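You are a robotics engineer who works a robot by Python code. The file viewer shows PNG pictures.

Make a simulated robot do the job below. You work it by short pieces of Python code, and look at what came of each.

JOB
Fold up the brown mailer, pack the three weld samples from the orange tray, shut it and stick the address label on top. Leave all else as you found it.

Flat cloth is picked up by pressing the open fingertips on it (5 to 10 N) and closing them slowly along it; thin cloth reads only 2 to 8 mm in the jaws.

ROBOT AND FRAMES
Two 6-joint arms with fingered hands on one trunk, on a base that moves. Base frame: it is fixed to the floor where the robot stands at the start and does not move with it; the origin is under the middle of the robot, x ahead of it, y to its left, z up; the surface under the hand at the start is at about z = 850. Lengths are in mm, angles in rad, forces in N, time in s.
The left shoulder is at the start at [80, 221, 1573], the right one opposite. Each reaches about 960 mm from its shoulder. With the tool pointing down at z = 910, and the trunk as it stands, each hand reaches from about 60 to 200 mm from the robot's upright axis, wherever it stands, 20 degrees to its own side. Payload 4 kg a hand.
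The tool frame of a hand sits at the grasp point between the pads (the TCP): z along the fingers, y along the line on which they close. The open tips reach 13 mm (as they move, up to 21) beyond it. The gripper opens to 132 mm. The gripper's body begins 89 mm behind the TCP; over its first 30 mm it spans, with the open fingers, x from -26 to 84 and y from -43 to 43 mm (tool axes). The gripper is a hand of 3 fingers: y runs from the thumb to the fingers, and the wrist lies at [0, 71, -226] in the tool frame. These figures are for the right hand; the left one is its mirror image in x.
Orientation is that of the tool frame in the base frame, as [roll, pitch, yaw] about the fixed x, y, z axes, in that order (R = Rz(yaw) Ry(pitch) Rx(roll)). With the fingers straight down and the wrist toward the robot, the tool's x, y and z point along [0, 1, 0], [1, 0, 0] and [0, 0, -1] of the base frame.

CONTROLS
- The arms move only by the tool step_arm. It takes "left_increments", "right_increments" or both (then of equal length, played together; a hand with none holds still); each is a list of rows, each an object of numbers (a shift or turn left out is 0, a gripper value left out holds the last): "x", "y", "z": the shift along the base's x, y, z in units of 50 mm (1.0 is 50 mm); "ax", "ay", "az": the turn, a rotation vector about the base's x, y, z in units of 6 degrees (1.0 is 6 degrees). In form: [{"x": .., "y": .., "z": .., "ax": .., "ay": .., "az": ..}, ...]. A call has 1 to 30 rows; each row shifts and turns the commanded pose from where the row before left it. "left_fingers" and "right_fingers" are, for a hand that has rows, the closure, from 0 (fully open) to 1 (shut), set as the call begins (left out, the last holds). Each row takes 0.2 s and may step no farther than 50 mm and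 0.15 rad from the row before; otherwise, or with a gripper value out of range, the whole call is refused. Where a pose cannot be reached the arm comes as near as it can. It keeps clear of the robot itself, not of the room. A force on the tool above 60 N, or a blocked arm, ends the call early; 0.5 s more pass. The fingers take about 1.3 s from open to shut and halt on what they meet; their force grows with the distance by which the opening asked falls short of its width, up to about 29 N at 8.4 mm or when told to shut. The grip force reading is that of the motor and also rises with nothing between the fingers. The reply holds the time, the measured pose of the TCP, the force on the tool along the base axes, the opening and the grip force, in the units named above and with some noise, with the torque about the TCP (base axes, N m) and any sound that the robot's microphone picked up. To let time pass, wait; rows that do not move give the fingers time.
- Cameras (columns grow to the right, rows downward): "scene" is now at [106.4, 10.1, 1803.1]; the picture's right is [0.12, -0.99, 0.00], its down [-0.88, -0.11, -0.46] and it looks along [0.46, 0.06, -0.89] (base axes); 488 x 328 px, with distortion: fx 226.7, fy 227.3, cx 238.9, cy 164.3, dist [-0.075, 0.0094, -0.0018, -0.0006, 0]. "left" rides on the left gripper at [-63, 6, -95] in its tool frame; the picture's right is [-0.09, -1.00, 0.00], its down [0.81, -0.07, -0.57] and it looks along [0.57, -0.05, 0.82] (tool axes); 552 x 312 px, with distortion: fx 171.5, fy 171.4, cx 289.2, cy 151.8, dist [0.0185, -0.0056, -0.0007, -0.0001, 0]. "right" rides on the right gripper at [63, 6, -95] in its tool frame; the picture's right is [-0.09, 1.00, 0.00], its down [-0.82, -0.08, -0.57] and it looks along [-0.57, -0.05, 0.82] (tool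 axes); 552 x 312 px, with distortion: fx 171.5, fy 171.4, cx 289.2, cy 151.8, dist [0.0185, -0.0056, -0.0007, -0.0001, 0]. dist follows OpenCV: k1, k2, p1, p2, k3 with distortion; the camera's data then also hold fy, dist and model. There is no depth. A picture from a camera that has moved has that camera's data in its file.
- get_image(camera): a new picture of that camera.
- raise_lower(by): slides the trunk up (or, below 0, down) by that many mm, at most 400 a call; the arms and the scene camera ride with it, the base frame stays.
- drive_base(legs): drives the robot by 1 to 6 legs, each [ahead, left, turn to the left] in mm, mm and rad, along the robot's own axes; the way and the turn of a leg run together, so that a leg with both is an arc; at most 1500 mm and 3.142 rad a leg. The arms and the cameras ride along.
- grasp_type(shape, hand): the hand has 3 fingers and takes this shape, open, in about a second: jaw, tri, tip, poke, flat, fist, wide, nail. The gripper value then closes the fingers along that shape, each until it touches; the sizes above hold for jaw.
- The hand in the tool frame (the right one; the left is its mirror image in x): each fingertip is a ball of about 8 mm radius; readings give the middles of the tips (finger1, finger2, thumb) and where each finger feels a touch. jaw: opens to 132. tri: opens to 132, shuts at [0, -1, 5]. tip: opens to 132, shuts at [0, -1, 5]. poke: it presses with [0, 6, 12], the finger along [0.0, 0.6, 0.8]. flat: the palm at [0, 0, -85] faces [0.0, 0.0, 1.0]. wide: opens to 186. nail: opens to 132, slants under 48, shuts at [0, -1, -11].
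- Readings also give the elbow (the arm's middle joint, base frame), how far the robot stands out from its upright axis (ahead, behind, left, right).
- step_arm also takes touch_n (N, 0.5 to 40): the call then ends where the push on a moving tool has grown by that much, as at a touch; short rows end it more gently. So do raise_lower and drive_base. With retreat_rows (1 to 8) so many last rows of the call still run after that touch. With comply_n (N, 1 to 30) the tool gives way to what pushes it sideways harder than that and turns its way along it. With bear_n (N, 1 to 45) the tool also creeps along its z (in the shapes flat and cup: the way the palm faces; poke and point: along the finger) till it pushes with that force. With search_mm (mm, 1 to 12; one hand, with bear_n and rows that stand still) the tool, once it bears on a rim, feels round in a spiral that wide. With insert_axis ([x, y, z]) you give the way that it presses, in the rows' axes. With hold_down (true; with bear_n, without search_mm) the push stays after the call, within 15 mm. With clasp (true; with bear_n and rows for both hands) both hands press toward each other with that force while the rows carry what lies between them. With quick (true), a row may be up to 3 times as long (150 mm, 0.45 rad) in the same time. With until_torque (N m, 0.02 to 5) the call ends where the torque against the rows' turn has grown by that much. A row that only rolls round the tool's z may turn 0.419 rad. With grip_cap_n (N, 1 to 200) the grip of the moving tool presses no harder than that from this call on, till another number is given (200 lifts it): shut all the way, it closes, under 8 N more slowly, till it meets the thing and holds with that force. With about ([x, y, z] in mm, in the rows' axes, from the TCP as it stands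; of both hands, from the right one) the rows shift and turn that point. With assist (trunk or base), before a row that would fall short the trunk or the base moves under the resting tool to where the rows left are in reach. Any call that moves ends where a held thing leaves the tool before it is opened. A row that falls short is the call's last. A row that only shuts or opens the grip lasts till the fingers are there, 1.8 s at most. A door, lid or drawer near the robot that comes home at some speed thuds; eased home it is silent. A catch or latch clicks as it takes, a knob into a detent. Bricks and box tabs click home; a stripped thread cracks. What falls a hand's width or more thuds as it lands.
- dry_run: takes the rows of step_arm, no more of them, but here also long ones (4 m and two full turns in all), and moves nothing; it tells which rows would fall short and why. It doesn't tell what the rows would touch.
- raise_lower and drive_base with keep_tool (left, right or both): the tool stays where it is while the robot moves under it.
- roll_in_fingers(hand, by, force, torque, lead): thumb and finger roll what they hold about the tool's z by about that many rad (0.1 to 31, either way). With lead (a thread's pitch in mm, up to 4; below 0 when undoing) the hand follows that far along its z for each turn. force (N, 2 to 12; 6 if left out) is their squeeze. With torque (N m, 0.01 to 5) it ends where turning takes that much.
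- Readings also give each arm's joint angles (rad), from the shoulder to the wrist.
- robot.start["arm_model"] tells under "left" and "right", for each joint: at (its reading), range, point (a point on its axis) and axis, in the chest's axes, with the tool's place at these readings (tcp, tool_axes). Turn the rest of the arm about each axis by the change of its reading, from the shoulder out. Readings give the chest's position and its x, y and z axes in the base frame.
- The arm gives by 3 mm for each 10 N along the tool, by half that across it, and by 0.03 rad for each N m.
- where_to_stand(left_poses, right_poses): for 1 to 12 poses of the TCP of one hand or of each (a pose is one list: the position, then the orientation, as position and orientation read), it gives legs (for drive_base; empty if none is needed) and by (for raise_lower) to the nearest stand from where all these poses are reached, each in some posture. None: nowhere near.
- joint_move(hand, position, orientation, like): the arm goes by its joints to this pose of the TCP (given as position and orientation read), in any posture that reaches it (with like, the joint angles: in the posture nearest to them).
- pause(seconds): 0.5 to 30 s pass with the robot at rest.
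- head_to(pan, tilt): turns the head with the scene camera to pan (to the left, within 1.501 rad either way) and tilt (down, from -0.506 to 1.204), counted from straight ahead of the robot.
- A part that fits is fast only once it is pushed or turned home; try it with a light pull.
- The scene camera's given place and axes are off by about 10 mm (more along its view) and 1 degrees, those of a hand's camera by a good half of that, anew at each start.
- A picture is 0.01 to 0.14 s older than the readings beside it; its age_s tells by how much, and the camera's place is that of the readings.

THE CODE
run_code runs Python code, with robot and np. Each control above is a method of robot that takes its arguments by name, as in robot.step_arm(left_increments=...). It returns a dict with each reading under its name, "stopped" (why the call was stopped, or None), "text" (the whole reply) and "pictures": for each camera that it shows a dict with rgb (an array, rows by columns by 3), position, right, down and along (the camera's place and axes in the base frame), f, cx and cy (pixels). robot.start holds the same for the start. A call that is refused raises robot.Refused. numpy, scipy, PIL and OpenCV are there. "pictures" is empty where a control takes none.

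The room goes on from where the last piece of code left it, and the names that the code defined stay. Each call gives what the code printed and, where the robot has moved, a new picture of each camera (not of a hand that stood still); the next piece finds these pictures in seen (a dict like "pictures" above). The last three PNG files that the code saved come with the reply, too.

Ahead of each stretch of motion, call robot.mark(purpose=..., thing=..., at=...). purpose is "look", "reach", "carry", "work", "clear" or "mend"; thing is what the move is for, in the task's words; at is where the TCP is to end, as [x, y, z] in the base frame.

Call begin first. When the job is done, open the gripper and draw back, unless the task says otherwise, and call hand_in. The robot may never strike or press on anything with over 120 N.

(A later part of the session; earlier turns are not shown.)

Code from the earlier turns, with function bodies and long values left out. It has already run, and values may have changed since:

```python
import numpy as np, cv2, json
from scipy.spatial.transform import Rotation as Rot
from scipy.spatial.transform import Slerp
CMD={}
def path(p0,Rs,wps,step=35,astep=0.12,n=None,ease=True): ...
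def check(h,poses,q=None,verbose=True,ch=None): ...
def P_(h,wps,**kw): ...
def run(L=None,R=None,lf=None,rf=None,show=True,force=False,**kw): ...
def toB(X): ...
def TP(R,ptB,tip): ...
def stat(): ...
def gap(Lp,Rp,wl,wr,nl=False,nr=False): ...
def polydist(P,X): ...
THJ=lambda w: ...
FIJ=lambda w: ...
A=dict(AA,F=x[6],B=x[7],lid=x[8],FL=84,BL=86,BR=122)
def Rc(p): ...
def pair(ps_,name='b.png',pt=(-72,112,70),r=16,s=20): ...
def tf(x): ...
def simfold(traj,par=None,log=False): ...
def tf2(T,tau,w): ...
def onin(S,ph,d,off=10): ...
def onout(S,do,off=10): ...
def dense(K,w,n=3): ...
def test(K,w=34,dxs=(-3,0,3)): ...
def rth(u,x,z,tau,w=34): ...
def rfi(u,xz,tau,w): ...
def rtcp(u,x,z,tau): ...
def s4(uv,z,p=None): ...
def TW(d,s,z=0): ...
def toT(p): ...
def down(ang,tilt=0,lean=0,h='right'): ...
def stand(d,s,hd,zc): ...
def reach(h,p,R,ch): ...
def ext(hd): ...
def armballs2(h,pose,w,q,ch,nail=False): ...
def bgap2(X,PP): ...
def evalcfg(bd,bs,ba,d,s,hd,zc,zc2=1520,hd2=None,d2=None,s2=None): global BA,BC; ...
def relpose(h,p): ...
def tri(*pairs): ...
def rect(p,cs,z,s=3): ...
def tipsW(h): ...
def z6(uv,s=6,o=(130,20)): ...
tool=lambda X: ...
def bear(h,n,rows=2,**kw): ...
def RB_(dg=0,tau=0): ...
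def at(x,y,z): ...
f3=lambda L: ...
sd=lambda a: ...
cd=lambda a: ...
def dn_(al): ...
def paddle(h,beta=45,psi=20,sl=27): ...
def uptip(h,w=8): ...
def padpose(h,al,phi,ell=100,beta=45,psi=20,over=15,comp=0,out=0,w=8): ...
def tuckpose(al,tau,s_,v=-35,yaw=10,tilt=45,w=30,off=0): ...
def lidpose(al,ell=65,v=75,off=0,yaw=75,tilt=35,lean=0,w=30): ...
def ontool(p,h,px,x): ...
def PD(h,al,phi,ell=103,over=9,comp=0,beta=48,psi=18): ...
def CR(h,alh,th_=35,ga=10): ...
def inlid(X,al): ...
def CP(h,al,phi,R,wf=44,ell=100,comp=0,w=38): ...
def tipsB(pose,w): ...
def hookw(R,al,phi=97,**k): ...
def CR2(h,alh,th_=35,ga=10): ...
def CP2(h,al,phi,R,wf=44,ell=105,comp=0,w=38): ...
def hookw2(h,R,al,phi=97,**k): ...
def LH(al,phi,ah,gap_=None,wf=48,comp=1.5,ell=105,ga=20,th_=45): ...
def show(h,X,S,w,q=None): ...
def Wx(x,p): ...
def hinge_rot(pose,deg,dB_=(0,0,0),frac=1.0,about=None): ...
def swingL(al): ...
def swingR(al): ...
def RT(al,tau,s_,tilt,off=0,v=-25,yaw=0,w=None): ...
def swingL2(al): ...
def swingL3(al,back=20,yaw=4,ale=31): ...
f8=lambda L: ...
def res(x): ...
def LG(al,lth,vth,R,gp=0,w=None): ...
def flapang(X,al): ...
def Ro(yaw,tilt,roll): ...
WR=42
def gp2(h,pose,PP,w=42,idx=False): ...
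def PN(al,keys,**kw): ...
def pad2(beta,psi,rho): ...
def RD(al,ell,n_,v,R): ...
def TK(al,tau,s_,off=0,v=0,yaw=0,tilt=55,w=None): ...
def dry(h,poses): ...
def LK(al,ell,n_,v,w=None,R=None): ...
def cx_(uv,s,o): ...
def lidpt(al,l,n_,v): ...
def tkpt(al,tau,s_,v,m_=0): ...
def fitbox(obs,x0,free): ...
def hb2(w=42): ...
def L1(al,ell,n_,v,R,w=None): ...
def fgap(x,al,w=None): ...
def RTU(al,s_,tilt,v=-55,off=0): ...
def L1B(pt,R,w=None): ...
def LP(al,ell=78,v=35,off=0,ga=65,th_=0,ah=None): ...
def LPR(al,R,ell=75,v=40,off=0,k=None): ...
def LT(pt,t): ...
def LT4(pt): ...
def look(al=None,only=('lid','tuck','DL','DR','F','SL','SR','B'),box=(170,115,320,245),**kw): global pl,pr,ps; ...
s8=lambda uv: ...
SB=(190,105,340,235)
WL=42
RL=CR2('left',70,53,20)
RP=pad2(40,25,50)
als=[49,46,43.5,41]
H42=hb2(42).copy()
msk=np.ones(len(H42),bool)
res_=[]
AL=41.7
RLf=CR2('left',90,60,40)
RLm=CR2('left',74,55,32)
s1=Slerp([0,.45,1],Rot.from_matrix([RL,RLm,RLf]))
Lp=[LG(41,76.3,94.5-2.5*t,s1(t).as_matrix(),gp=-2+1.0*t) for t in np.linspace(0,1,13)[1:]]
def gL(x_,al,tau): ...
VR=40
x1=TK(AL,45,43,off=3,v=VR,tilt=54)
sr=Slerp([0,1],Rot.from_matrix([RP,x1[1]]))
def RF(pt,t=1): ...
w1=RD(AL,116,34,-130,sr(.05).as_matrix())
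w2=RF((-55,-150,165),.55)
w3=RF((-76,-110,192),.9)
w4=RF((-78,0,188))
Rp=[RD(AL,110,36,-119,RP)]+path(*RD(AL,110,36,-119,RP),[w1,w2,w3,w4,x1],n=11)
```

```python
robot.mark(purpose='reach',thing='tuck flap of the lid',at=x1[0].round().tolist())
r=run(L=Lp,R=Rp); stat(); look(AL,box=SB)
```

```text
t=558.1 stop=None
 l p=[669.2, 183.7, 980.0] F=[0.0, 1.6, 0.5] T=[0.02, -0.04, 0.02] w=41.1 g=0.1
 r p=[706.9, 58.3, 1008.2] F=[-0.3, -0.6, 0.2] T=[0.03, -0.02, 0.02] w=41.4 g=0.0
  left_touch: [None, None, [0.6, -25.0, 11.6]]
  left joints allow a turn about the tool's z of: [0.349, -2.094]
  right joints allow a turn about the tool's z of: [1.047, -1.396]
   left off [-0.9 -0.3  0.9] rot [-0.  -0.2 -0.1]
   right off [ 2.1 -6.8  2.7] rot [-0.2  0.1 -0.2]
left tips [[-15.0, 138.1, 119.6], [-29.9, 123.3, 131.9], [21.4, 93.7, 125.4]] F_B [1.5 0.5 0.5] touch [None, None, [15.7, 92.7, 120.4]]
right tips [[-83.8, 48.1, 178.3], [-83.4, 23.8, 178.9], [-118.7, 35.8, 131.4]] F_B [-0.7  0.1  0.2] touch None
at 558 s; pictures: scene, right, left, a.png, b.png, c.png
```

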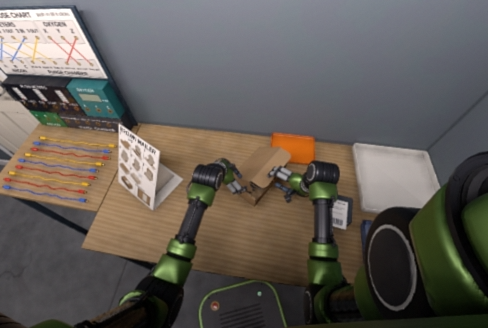

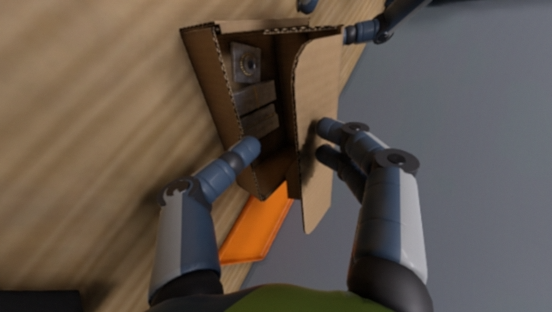

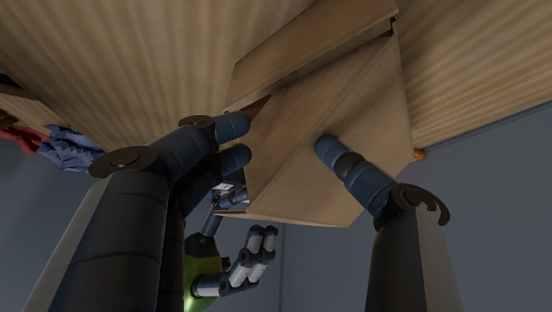

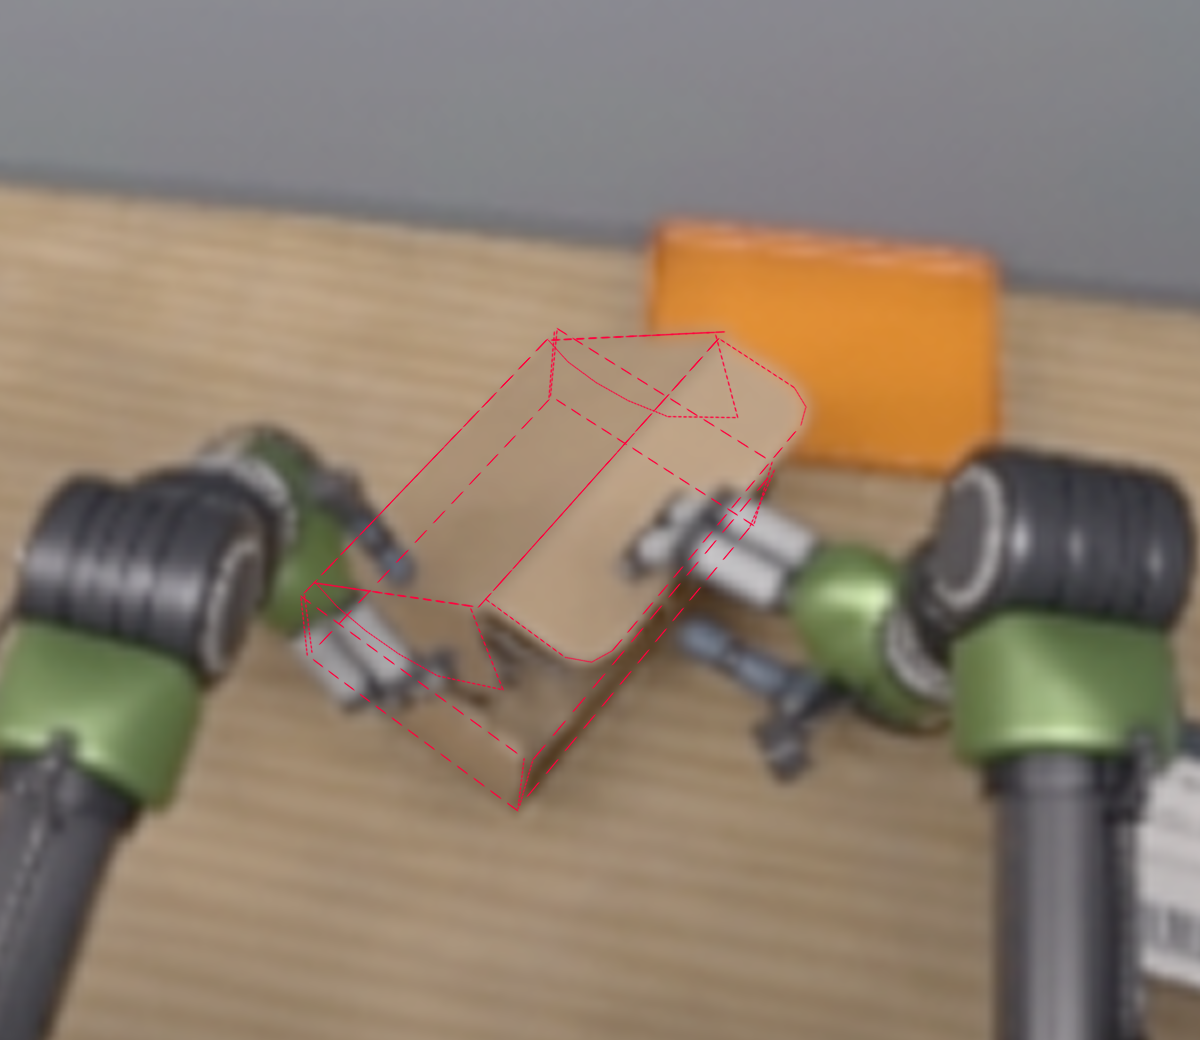

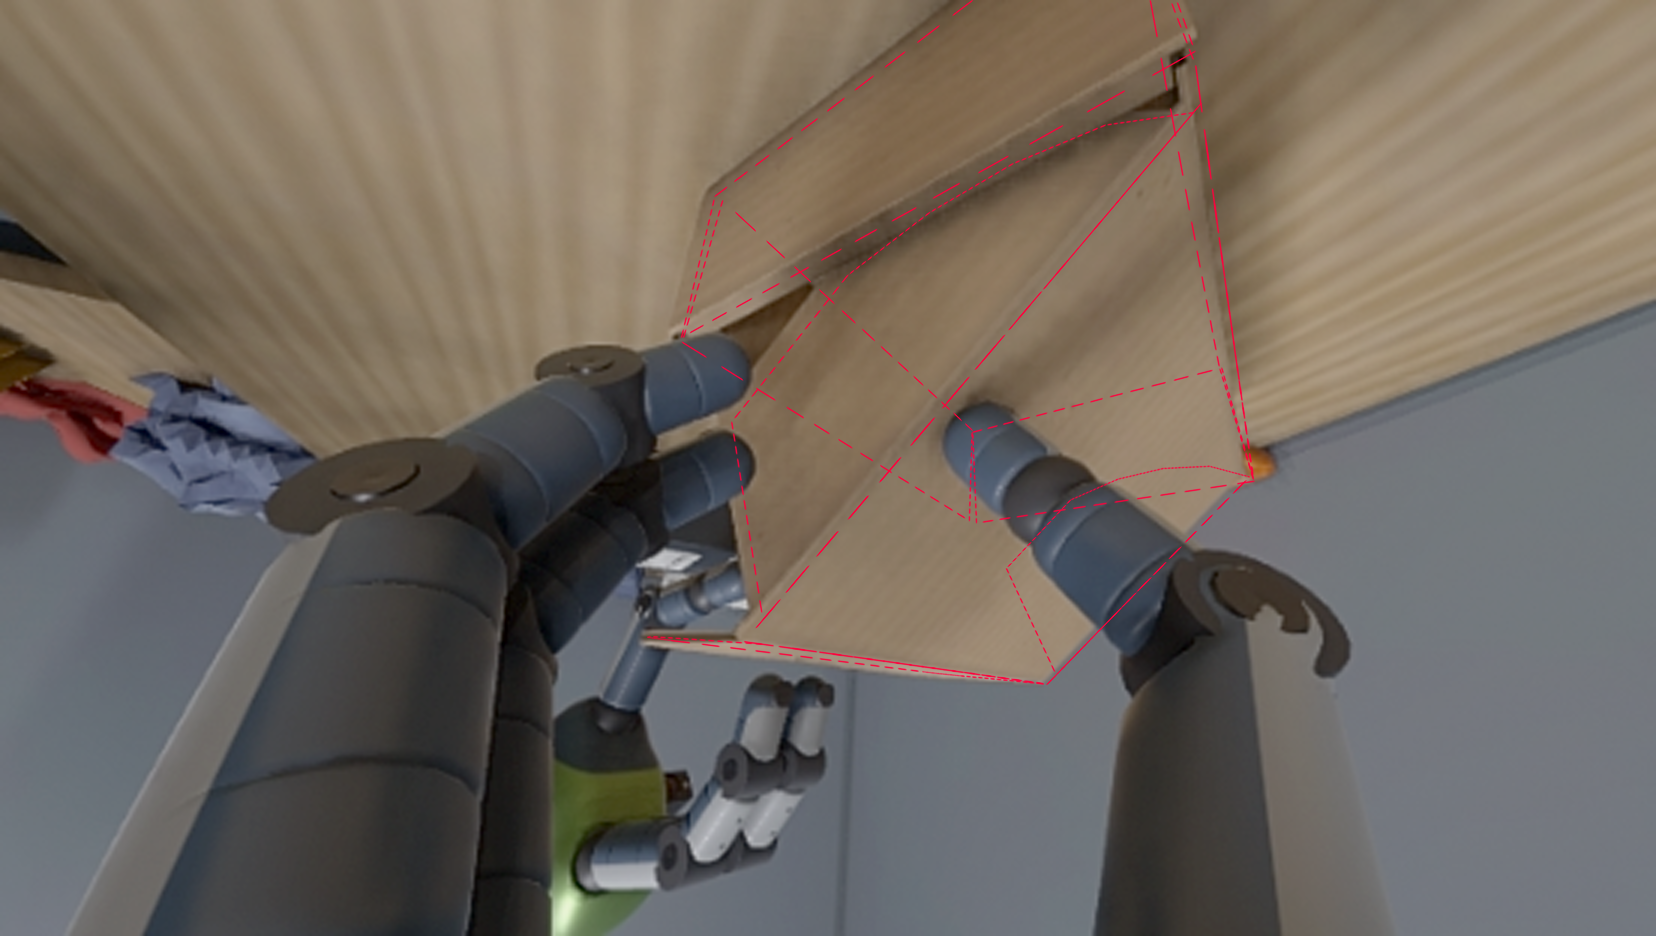

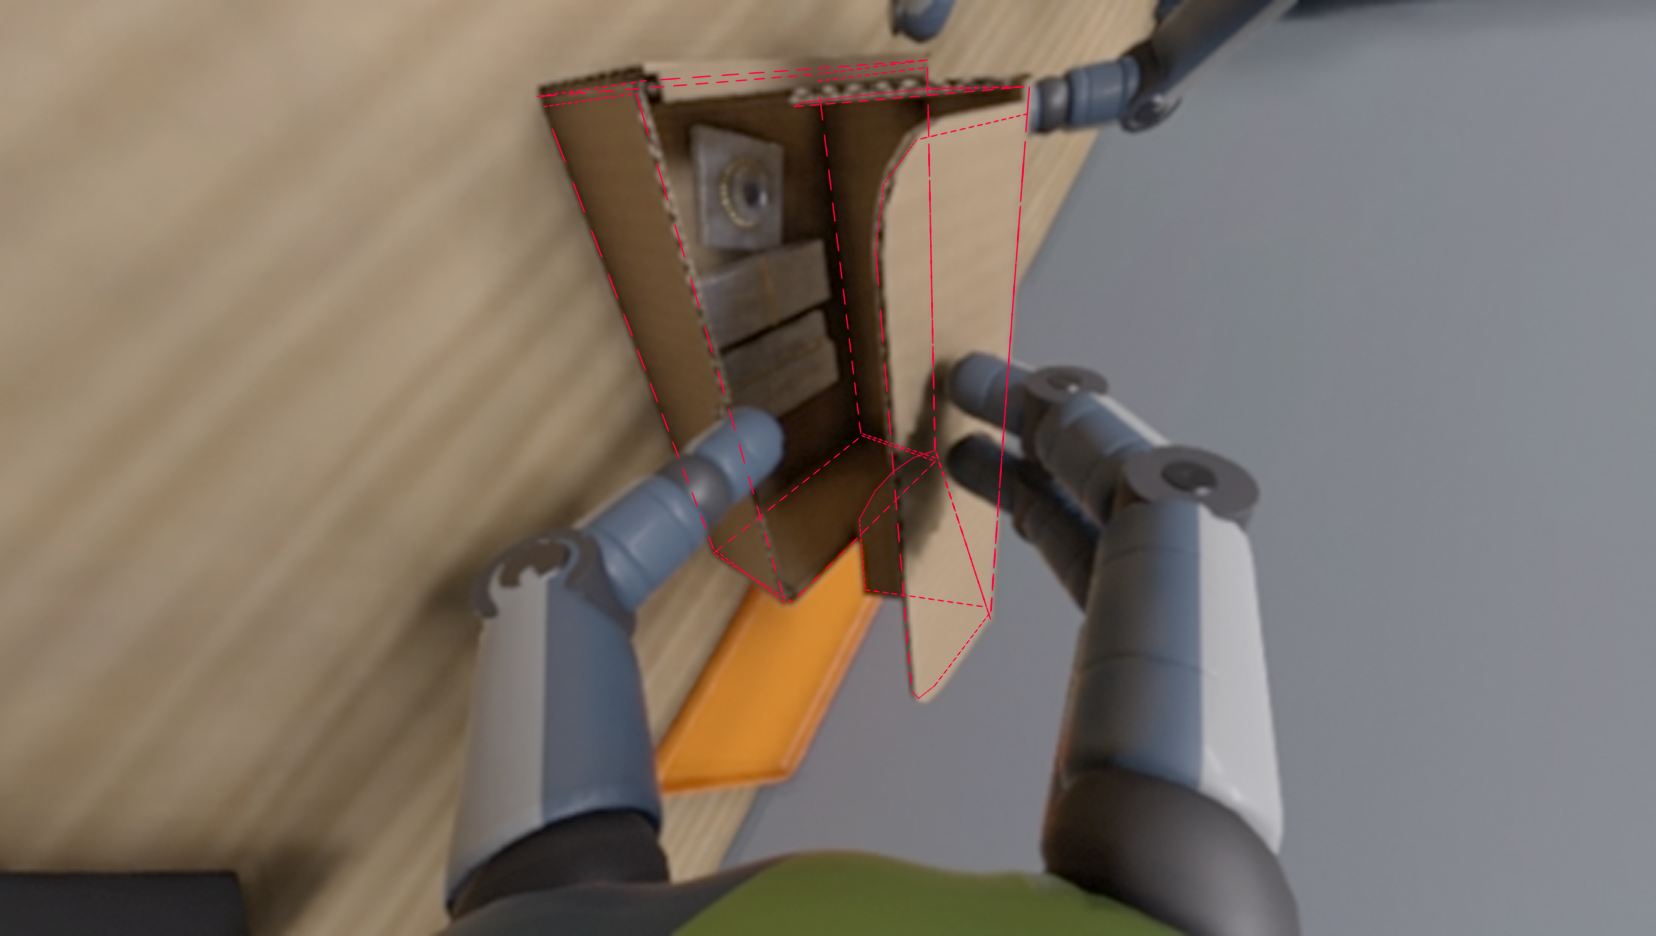

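```python
seq=[(41.5,45,46,0),(40.5,53,45.5,-1),(39.5,61,45,-1.5),(38.5,69,44.5,-1.5),(37.3,77,44,-1.5),(36,84,43.5,-1.5),(34.5,91,43,-1)]
Rp=[TK(a,t,s_,off=o,v=VR,tilt=54) for a,t,s_,o in seq]; Lp=[LG(a-.7,76.3,92,RLf,gp=-1.2) for a,t,s_,o in seq]
check('left',Lp); check('right',Rp); dry('right',Rp); print(gap(Lp,Rp,42,42),gL(Lp[-1],34.5,91))
robot.mark(purpose='work',thing='tuck flap of the lid',at=Rp[-1][0].round().tolist())
r=run(L=Lp,R=Rp); stat(); look(34.5,box=SB,tuck=91)
```

```text
left n 7 min margin 0.51 bad [] q [-0.54, 0.15, 1.54, 0.05, -0.84, -2.47]
right n 7 min margin 0.36 bad [] q [0.32, -0.18, 1.82, 0.2, -1.5, -0.97]
every row is in reach
right fingertips at the last pose, as now bent (base frame): [[702.0, 89.0, 970.0], [725.0, 80.0, 970.0], [701.0, 51.0, 923.0]]
[79, 75, 72, 69, 67, 65, 63] {'lid': 8.0, 'tuck': 23.0, 'DL': 7.4, 'SL1': 38.8}
t=560.0 stop=None
 l p=[665.2, 175.6, 973.8] F=[-0.2, 0.0, -0.1] T=[0.03, 0.05, 0.0] w=42.3 g=0.1
 r p=[704.3, 62.9, 950.5] F=[-1.9, -3.2, 3.5] T=[0.08, -0.08, 0.04] w=41.5 g=0.1
  right_touch: [[10.5, 28.3, 13.9], [-13.5, 28.6, 13.5], None]
  left joints allow a turn about the tool's z of: [0.349, -2.269]
  right joints allow a turn about the tool's z of: [4.189, -1.571]
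   left off [-2.6 -2.   1.8] rot [-0.1 -0.1 -0.1]
   right off [-1.1 -3.6  0.6] rot [ 0.2  0.  -0. ]
left tips [[-24.0, 139.2, 113.4], [-38.8, 124.3, 125.8], [14.1, 94.0, 120.9]] F_B [-0.1  0.2 -0.1] touch None
right tips [[-80.5, 52.1, 120.8], [-80.0, 27.8, 121.3], [-115.1, 39.8, 73.6]] F_B [-3.7  0.7  3.5] touch [[-73.3, 50.2, 115.4], [-73.5, 26.2, 115.9], None]
at 560 s; pictures: scene, right, left, a.png, b.png, c.png
```

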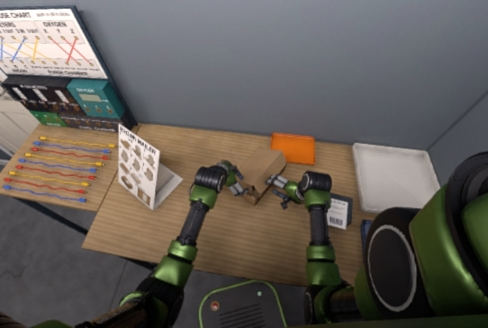

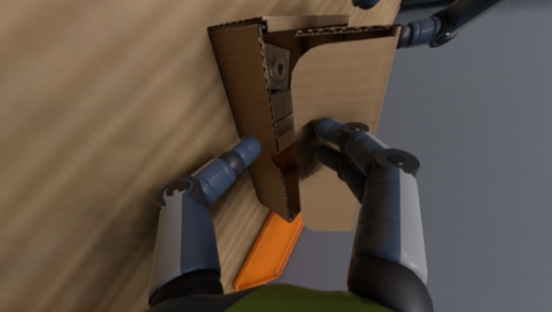

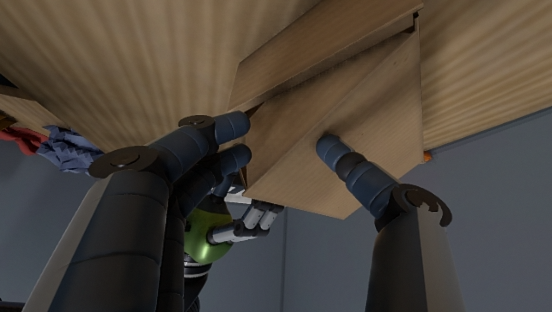

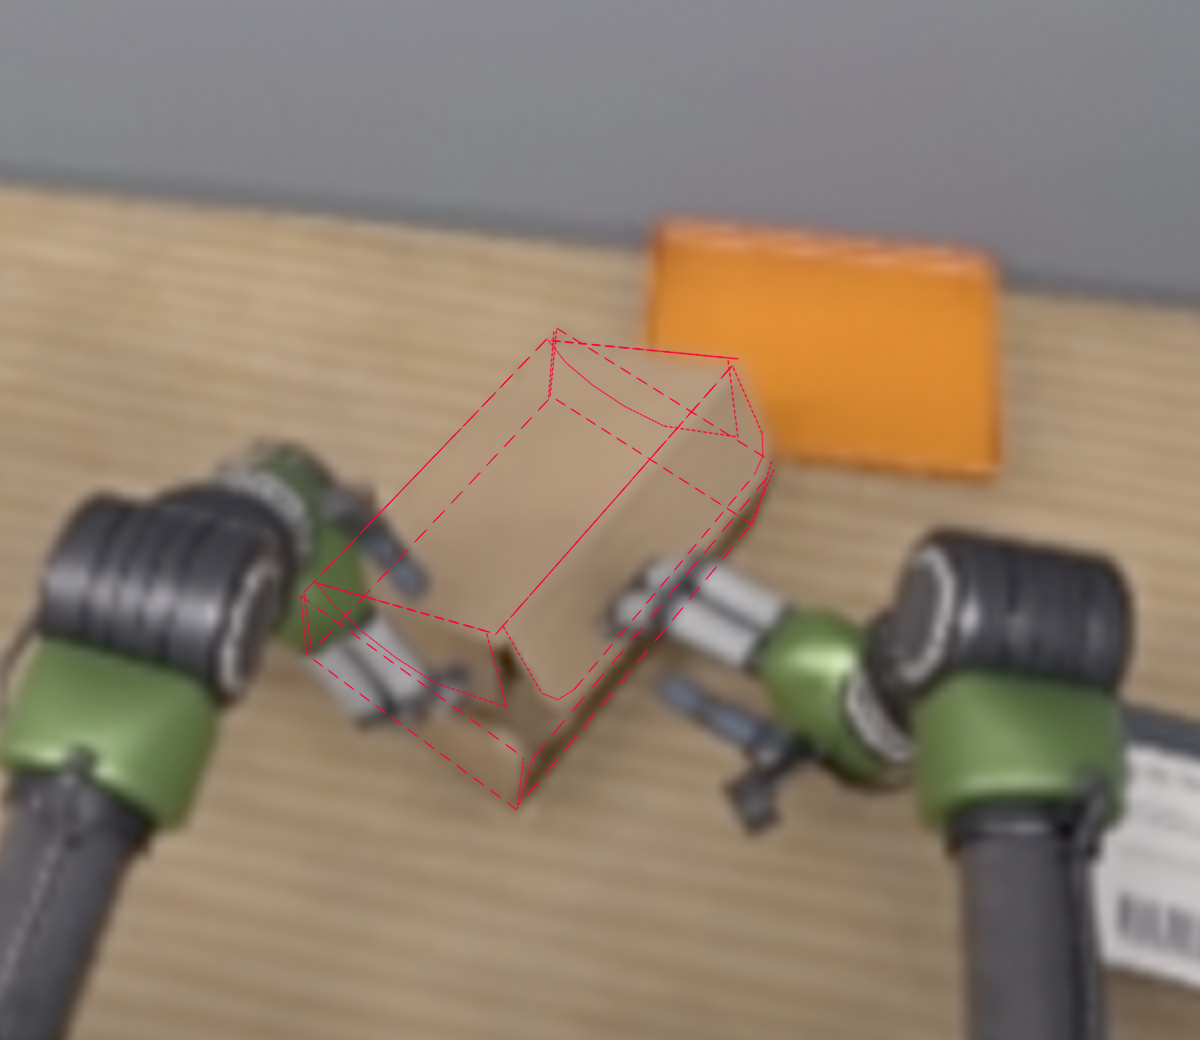

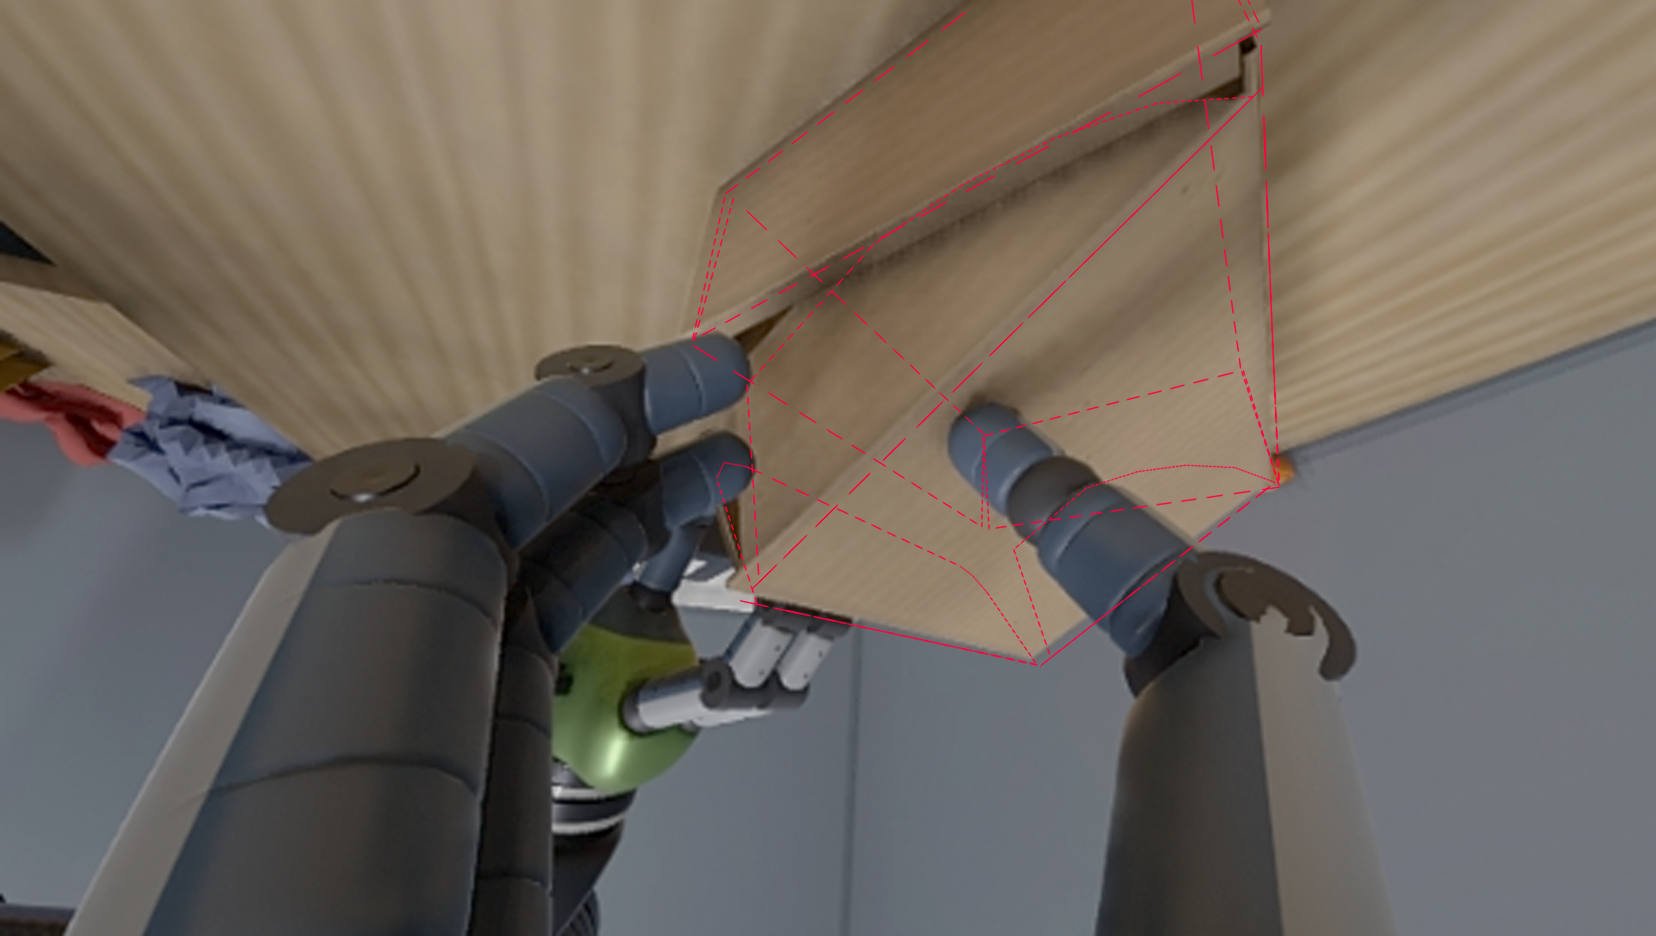

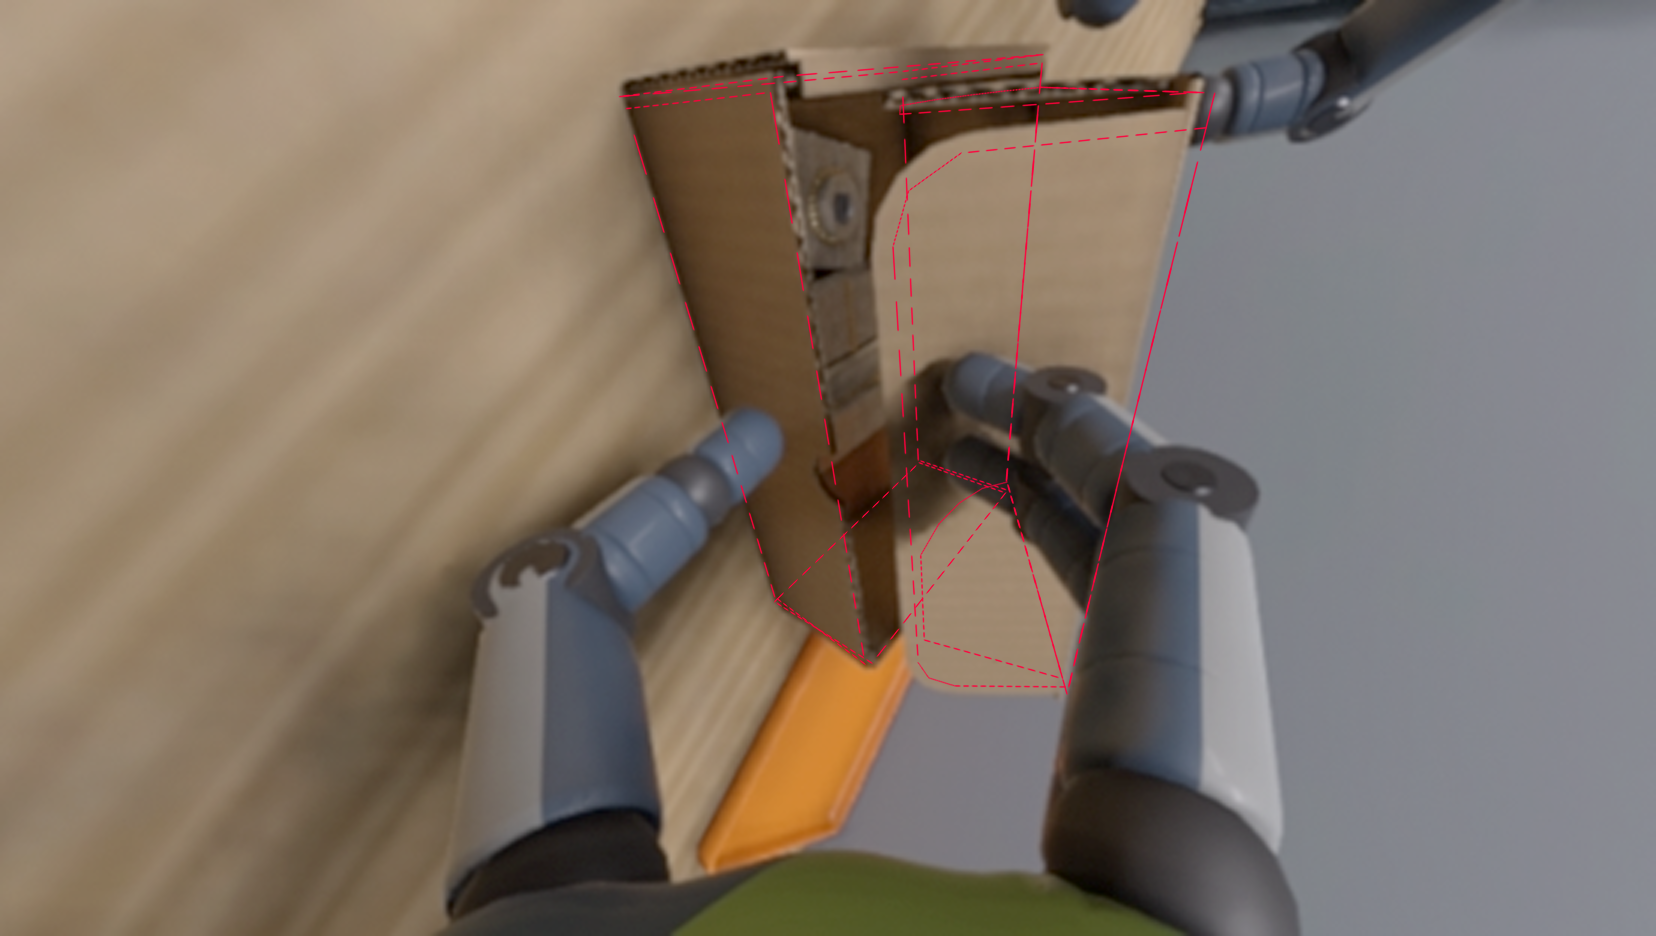

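```python
seq=[(33,93,42),(32,98,41),(30.8,103,40),(29.5,107,39),(28.2,110,38),(27,111.5,37)]
Rp=[TK(a,t,s_,off=-1,v=VR,tilt=54) for a,t,s_ in seq]; Lp=[LG(a-1.5,76.3,92,RLf,gp=-2.5) for a,t,s_ in seq]
check('left',Lp); check('right',Rp); print(gap(Lp,Rp,42,42),gL(Lp[-1],27,106),gp2('right',Rp[-1],PN(27,('lid','F'),tuck=106),idx=True),tipsB(Rp[-1],WR).round(0).tolist())
robot.mark(purpose='work',thing='tuck flap of the lid',at=Rp[-1][0].round().tolist())
r=run(L=Lp,R=Rp); stat(); look(26.5,box=SB,tuck=106)
```

```text
left n 6 min margin 0.53 bad [] q [-0.55, 0.14, 1.51, 0.04, -0.81, -2.46]
right n 6 min margin 0.52 bad [] q [0.29, -0.16, 1.74, 0.2, -1.43, -0.95]
[62, 60, 59, 58, 58, 58] {'lid': 5.1, 'tuck': 18.3, 'DL': 7.5, 'SL1': 30.1} {'F': (14.9, 24), 'lid': (9.8, 16)} [[-67.0, 52.0, 99.0], [-67.0, 28.0, 99.0], [-103.0, 40.0, 52.0]]
t=561.9 stop=None
 l p=[665.8, 171.4, 964.9] F=[0.6, 2.5, 4.3] T=[0.13, -0.14, 0.06] w=43.1 g=0.1
 r p=[707.7, 71.2, 927.8] F=[0.2, -5.1, -0.1] T=[0.12, -0.01, 0.0] w=41.0 g=0.0
  left_touch: [None, None, [-5.9, -33.3, 14.1]]
  right_touch: [[10.7, 29.6, 13.4], [-11.9, 29.3, 12.4], None]
  left joints allow a turn about the tool's z of: [0.349, -5.76]
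  right joints allow a turn about the tool's z of: [4.189, -1.571]
   left off [0.4 0.4 3.1] rot [ 0.1 -0.3  0.2]
   right off [-0.7 -3.8 -0.8] rot [-0.   0.1 -0.3]
left tips [[-27.8, 137.1, 104.4], [-42.6, 122.2, 116.8], [9.9, 91.2, 111.7]] F_B [2.6 0.3 4.3] touch [None, None, [12.3, 89.9, 100.0]]
right tips [[-71.0, 51.2, 97.1], [-72.3, 26.9, 97.8], [-106.2, 39.5, 51.0]] F_B [-4.7 -1.9 -0.1] touch [[-63.9, 49.9, 94.0], [-65.0, 27.3, 94.3], None]
at 562 s; pictures: scene, right, left, a.png, b.png, c.png
```

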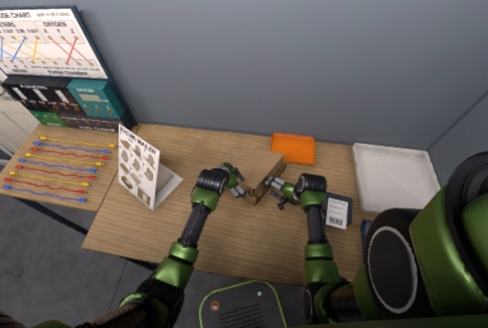

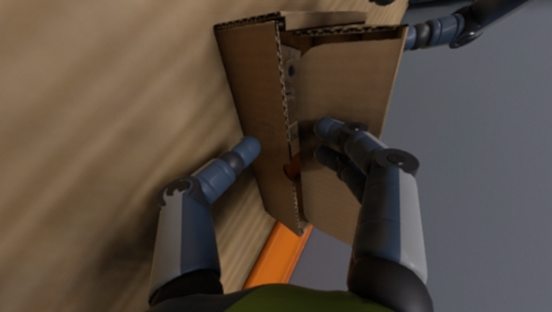

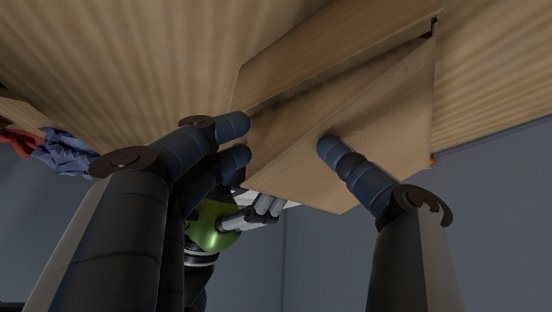

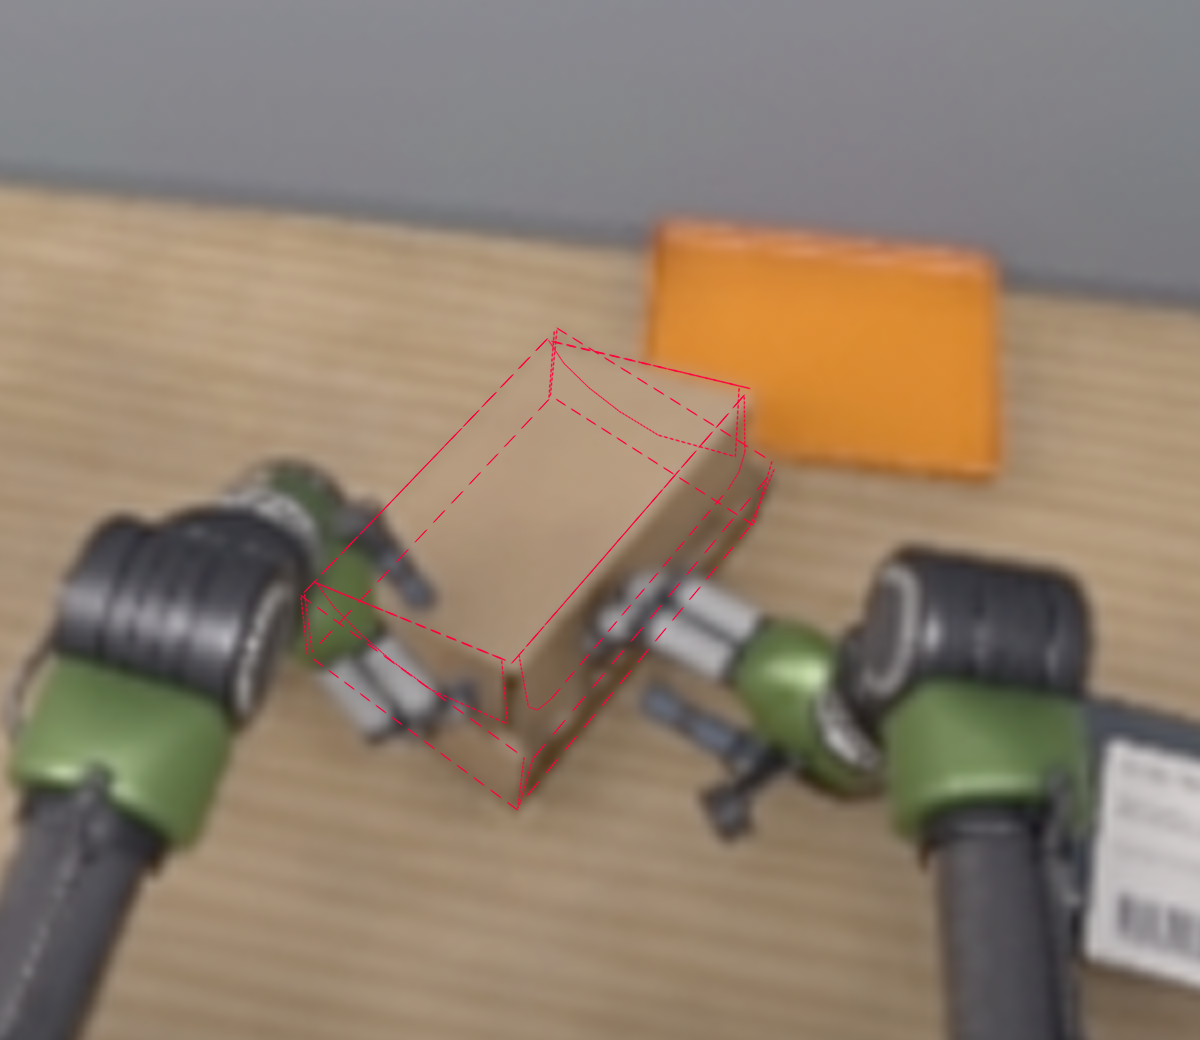

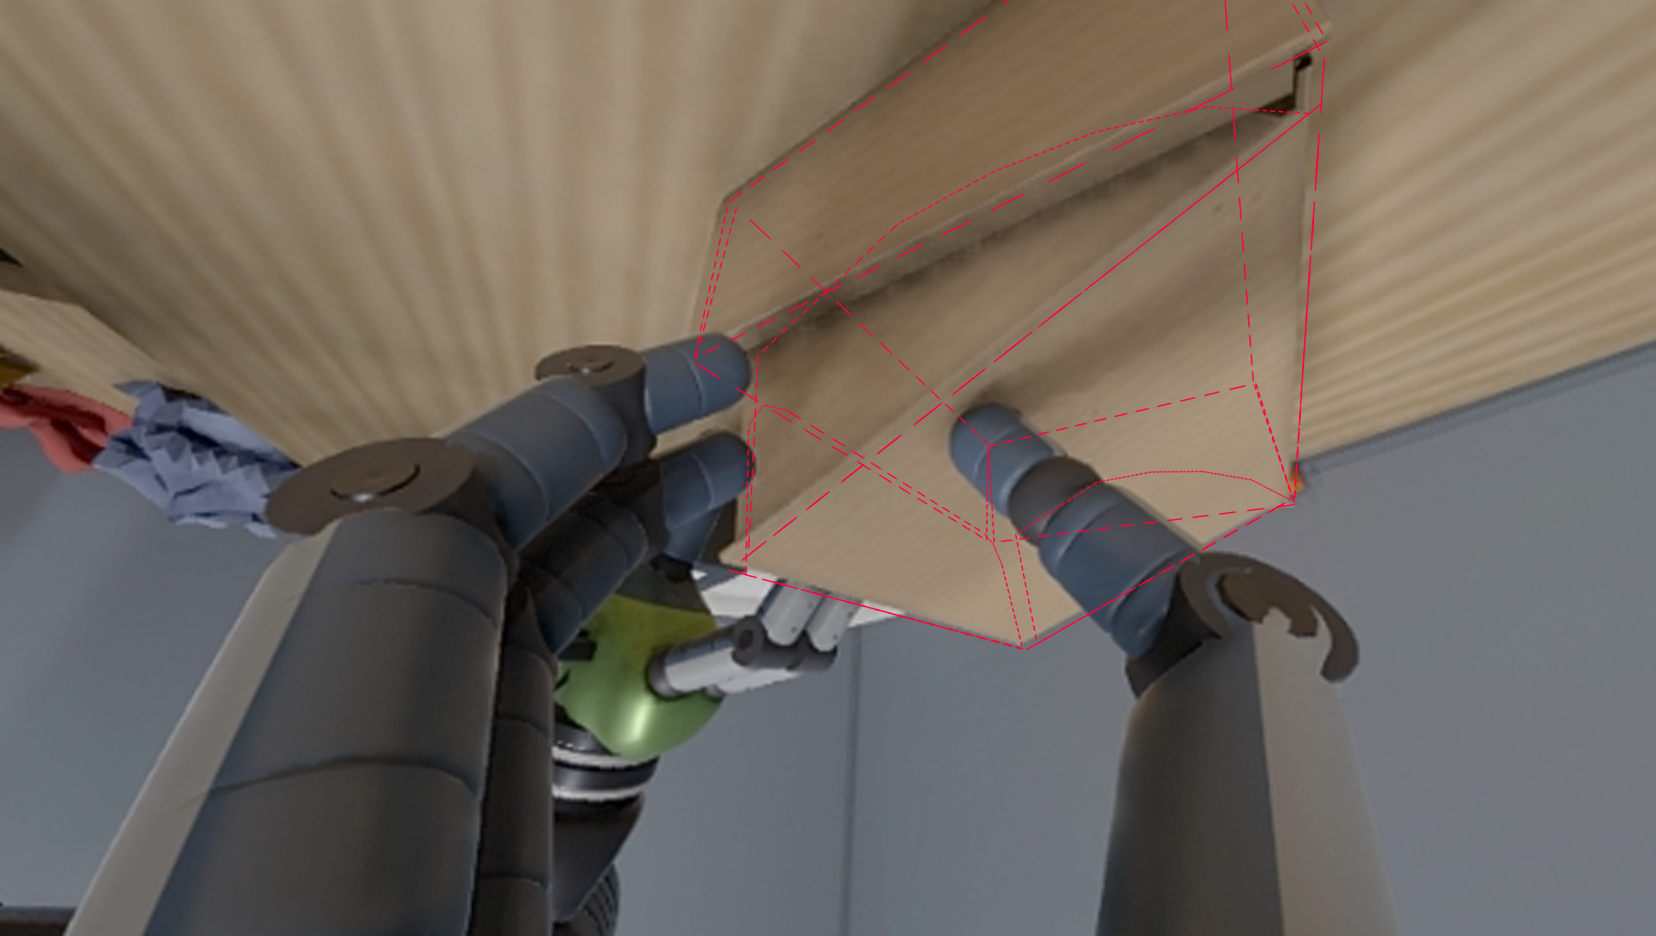

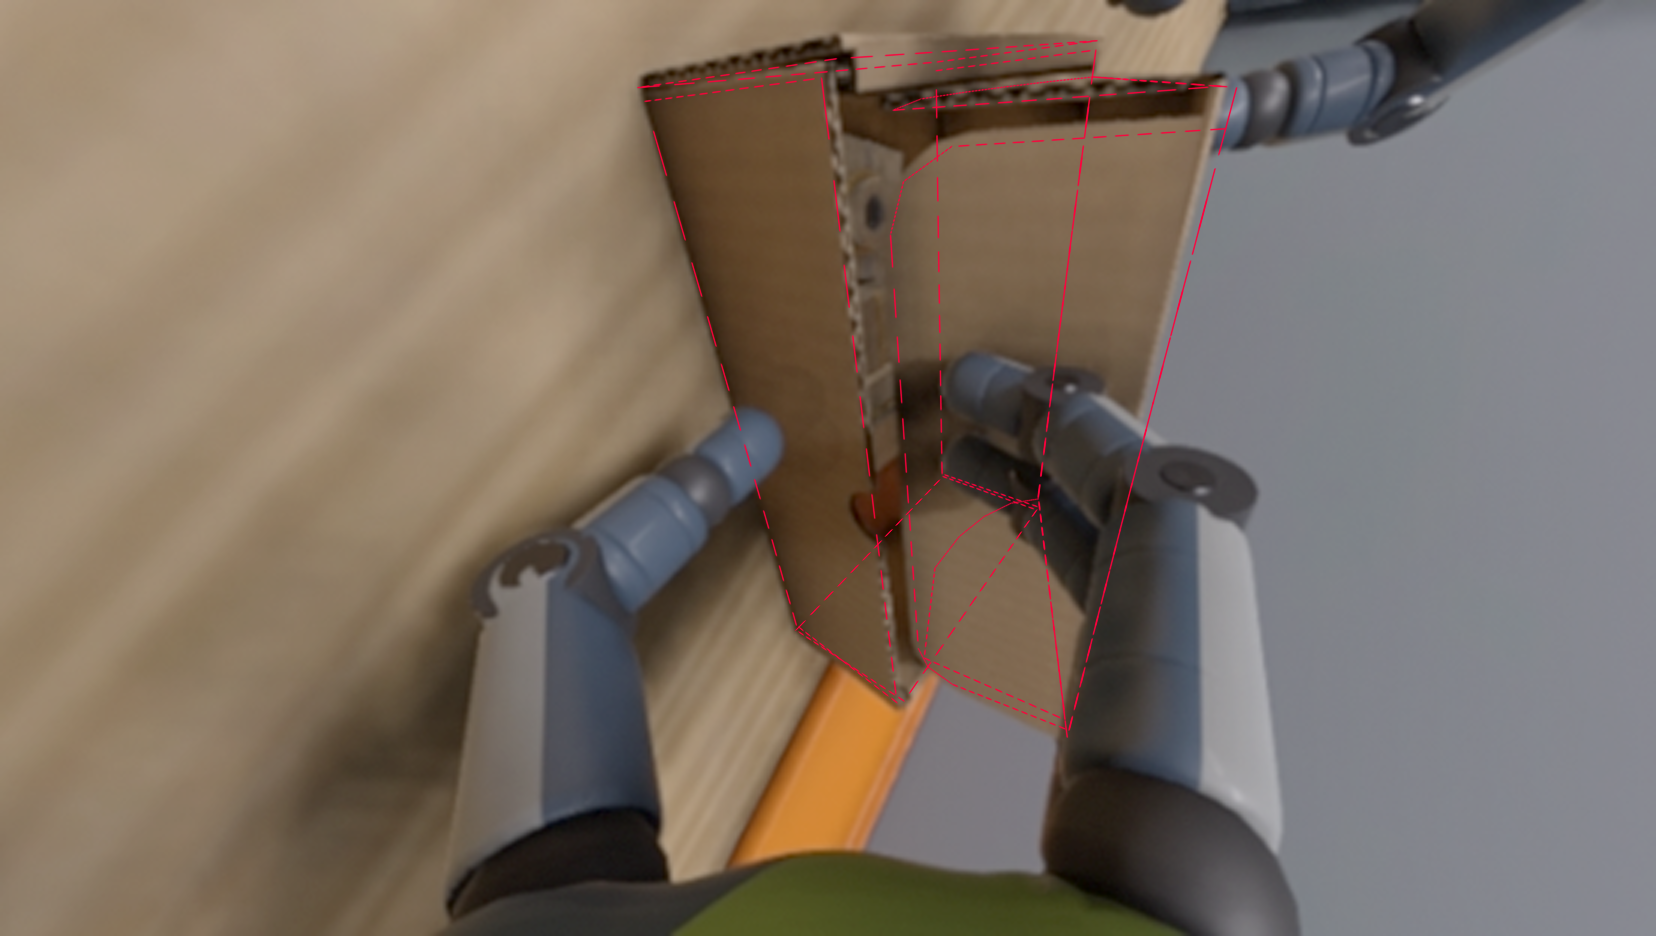

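```python
import inspect
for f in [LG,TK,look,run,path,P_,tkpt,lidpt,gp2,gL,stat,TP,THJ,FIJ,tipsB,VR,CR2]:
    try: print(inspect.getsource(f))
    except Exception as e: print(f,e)
stat()
look(26,tuck=106)
```

```text
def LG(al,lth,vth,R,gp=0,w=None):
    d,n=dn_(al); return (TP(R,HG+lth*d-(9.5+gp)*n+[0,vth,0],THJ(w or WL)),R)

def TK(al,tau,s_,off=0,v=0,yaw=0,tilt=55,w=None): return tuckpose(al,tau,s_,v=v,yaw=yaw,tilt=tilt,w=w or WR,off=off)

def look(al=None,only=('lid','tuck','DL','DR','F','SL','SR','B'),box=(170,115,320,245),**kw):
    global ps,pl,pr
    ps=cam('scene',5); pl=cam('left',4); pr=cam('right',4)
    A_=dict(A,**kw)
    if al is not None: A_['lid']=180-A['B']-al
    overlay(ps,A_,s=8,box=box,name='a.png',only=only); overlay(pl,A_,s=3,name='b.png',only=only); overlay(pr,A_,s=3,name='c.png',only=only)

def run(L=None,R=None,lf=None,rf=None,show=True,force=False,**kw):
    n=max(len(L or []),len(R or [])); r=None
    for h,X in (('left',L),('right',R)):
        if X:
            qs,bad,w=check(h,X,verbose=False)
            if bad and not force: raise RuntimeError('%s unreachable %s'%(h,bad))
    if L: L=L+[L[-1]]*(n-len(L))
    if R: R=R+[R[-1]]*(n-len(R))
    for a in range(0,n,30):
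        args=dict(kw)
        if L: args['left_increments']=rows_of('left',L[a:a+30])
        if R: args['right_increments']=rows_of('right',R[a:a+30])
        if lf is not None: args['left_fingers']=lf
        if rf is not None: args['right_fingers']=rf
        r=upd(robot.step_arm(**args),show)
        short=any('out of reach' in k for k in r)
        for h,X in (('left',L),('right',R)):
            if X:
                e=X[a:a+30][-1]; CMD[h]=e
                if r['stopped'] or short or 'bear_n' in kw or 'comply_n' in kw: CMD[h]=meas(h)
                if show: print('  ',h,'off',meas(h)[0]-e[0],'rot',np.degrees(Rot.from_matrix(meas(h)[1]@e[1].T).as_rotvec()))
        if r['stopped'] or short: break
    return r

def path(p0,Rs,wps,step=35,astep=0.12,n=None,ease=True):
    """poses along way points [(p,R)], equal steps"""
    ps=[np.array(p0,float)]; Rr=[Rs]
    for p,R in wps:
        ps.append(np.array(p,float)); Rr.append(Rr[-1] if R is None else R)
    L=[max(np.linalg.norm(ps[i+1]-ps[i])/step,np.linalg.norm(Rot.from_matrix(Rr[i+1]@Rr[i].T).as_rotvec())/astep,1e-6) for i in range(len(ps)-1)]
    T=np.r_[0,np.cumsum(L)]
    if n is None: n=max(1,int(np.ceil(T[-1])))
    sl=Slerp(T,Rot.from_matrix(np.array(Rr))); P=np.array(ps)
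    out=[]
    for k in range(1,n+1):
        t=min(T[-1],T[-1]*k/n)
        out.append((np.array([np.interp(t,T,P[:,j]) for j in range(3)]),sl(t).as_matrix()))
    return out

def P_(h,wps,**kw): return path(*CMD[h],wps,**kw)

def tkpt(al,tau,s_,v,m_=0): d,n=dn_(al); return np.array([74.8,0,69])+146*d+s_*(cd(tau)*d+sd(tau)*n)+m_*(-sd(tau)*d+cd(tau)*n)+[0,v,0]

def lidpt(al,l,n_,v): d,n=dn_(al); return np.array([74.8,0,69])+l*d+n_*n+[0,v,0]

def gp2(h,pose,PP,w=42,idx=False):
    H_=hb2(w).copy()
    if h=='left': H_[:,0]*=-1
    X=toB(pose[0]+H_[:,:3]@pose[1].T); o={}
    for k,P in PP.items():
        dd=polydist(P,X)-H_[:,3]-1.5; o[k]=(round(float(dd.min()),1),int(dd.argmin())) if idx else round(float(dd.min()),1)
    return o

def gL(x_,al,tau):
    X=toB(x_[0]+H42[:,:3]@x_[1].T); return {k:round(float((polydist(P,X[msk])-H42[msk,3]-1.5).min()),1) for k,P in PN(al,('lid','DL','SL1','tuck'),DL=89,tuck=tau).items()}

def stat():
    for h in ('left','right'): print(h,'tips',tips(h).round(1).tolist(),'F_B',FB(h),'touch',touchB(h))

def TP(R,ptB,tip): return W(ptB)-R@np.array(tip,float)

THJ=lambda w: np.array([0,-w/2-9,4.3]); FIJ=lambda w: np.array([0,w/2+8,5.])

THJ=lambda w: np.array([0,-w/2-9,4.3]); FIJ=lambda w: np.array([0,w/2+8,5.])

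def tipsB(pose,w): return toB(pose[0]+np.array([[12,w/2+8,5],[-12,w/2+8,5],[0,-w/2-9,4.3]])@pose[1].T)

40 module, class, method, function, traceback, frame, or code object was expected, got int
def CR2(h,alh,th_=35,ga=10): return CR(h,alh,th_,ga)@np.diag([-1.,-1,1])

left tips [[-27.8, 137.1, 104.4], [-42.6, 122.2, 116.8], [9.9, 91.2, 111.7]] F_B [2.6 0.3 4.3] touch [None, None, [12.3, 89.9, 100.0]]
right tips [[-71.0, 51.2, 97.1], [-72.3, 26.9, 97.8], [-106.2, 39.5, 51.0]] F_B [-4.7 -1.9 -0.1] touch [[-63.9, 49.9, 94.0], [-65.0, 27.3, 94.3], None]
at 562 s; pictures: a.png, b.png, c.png
```

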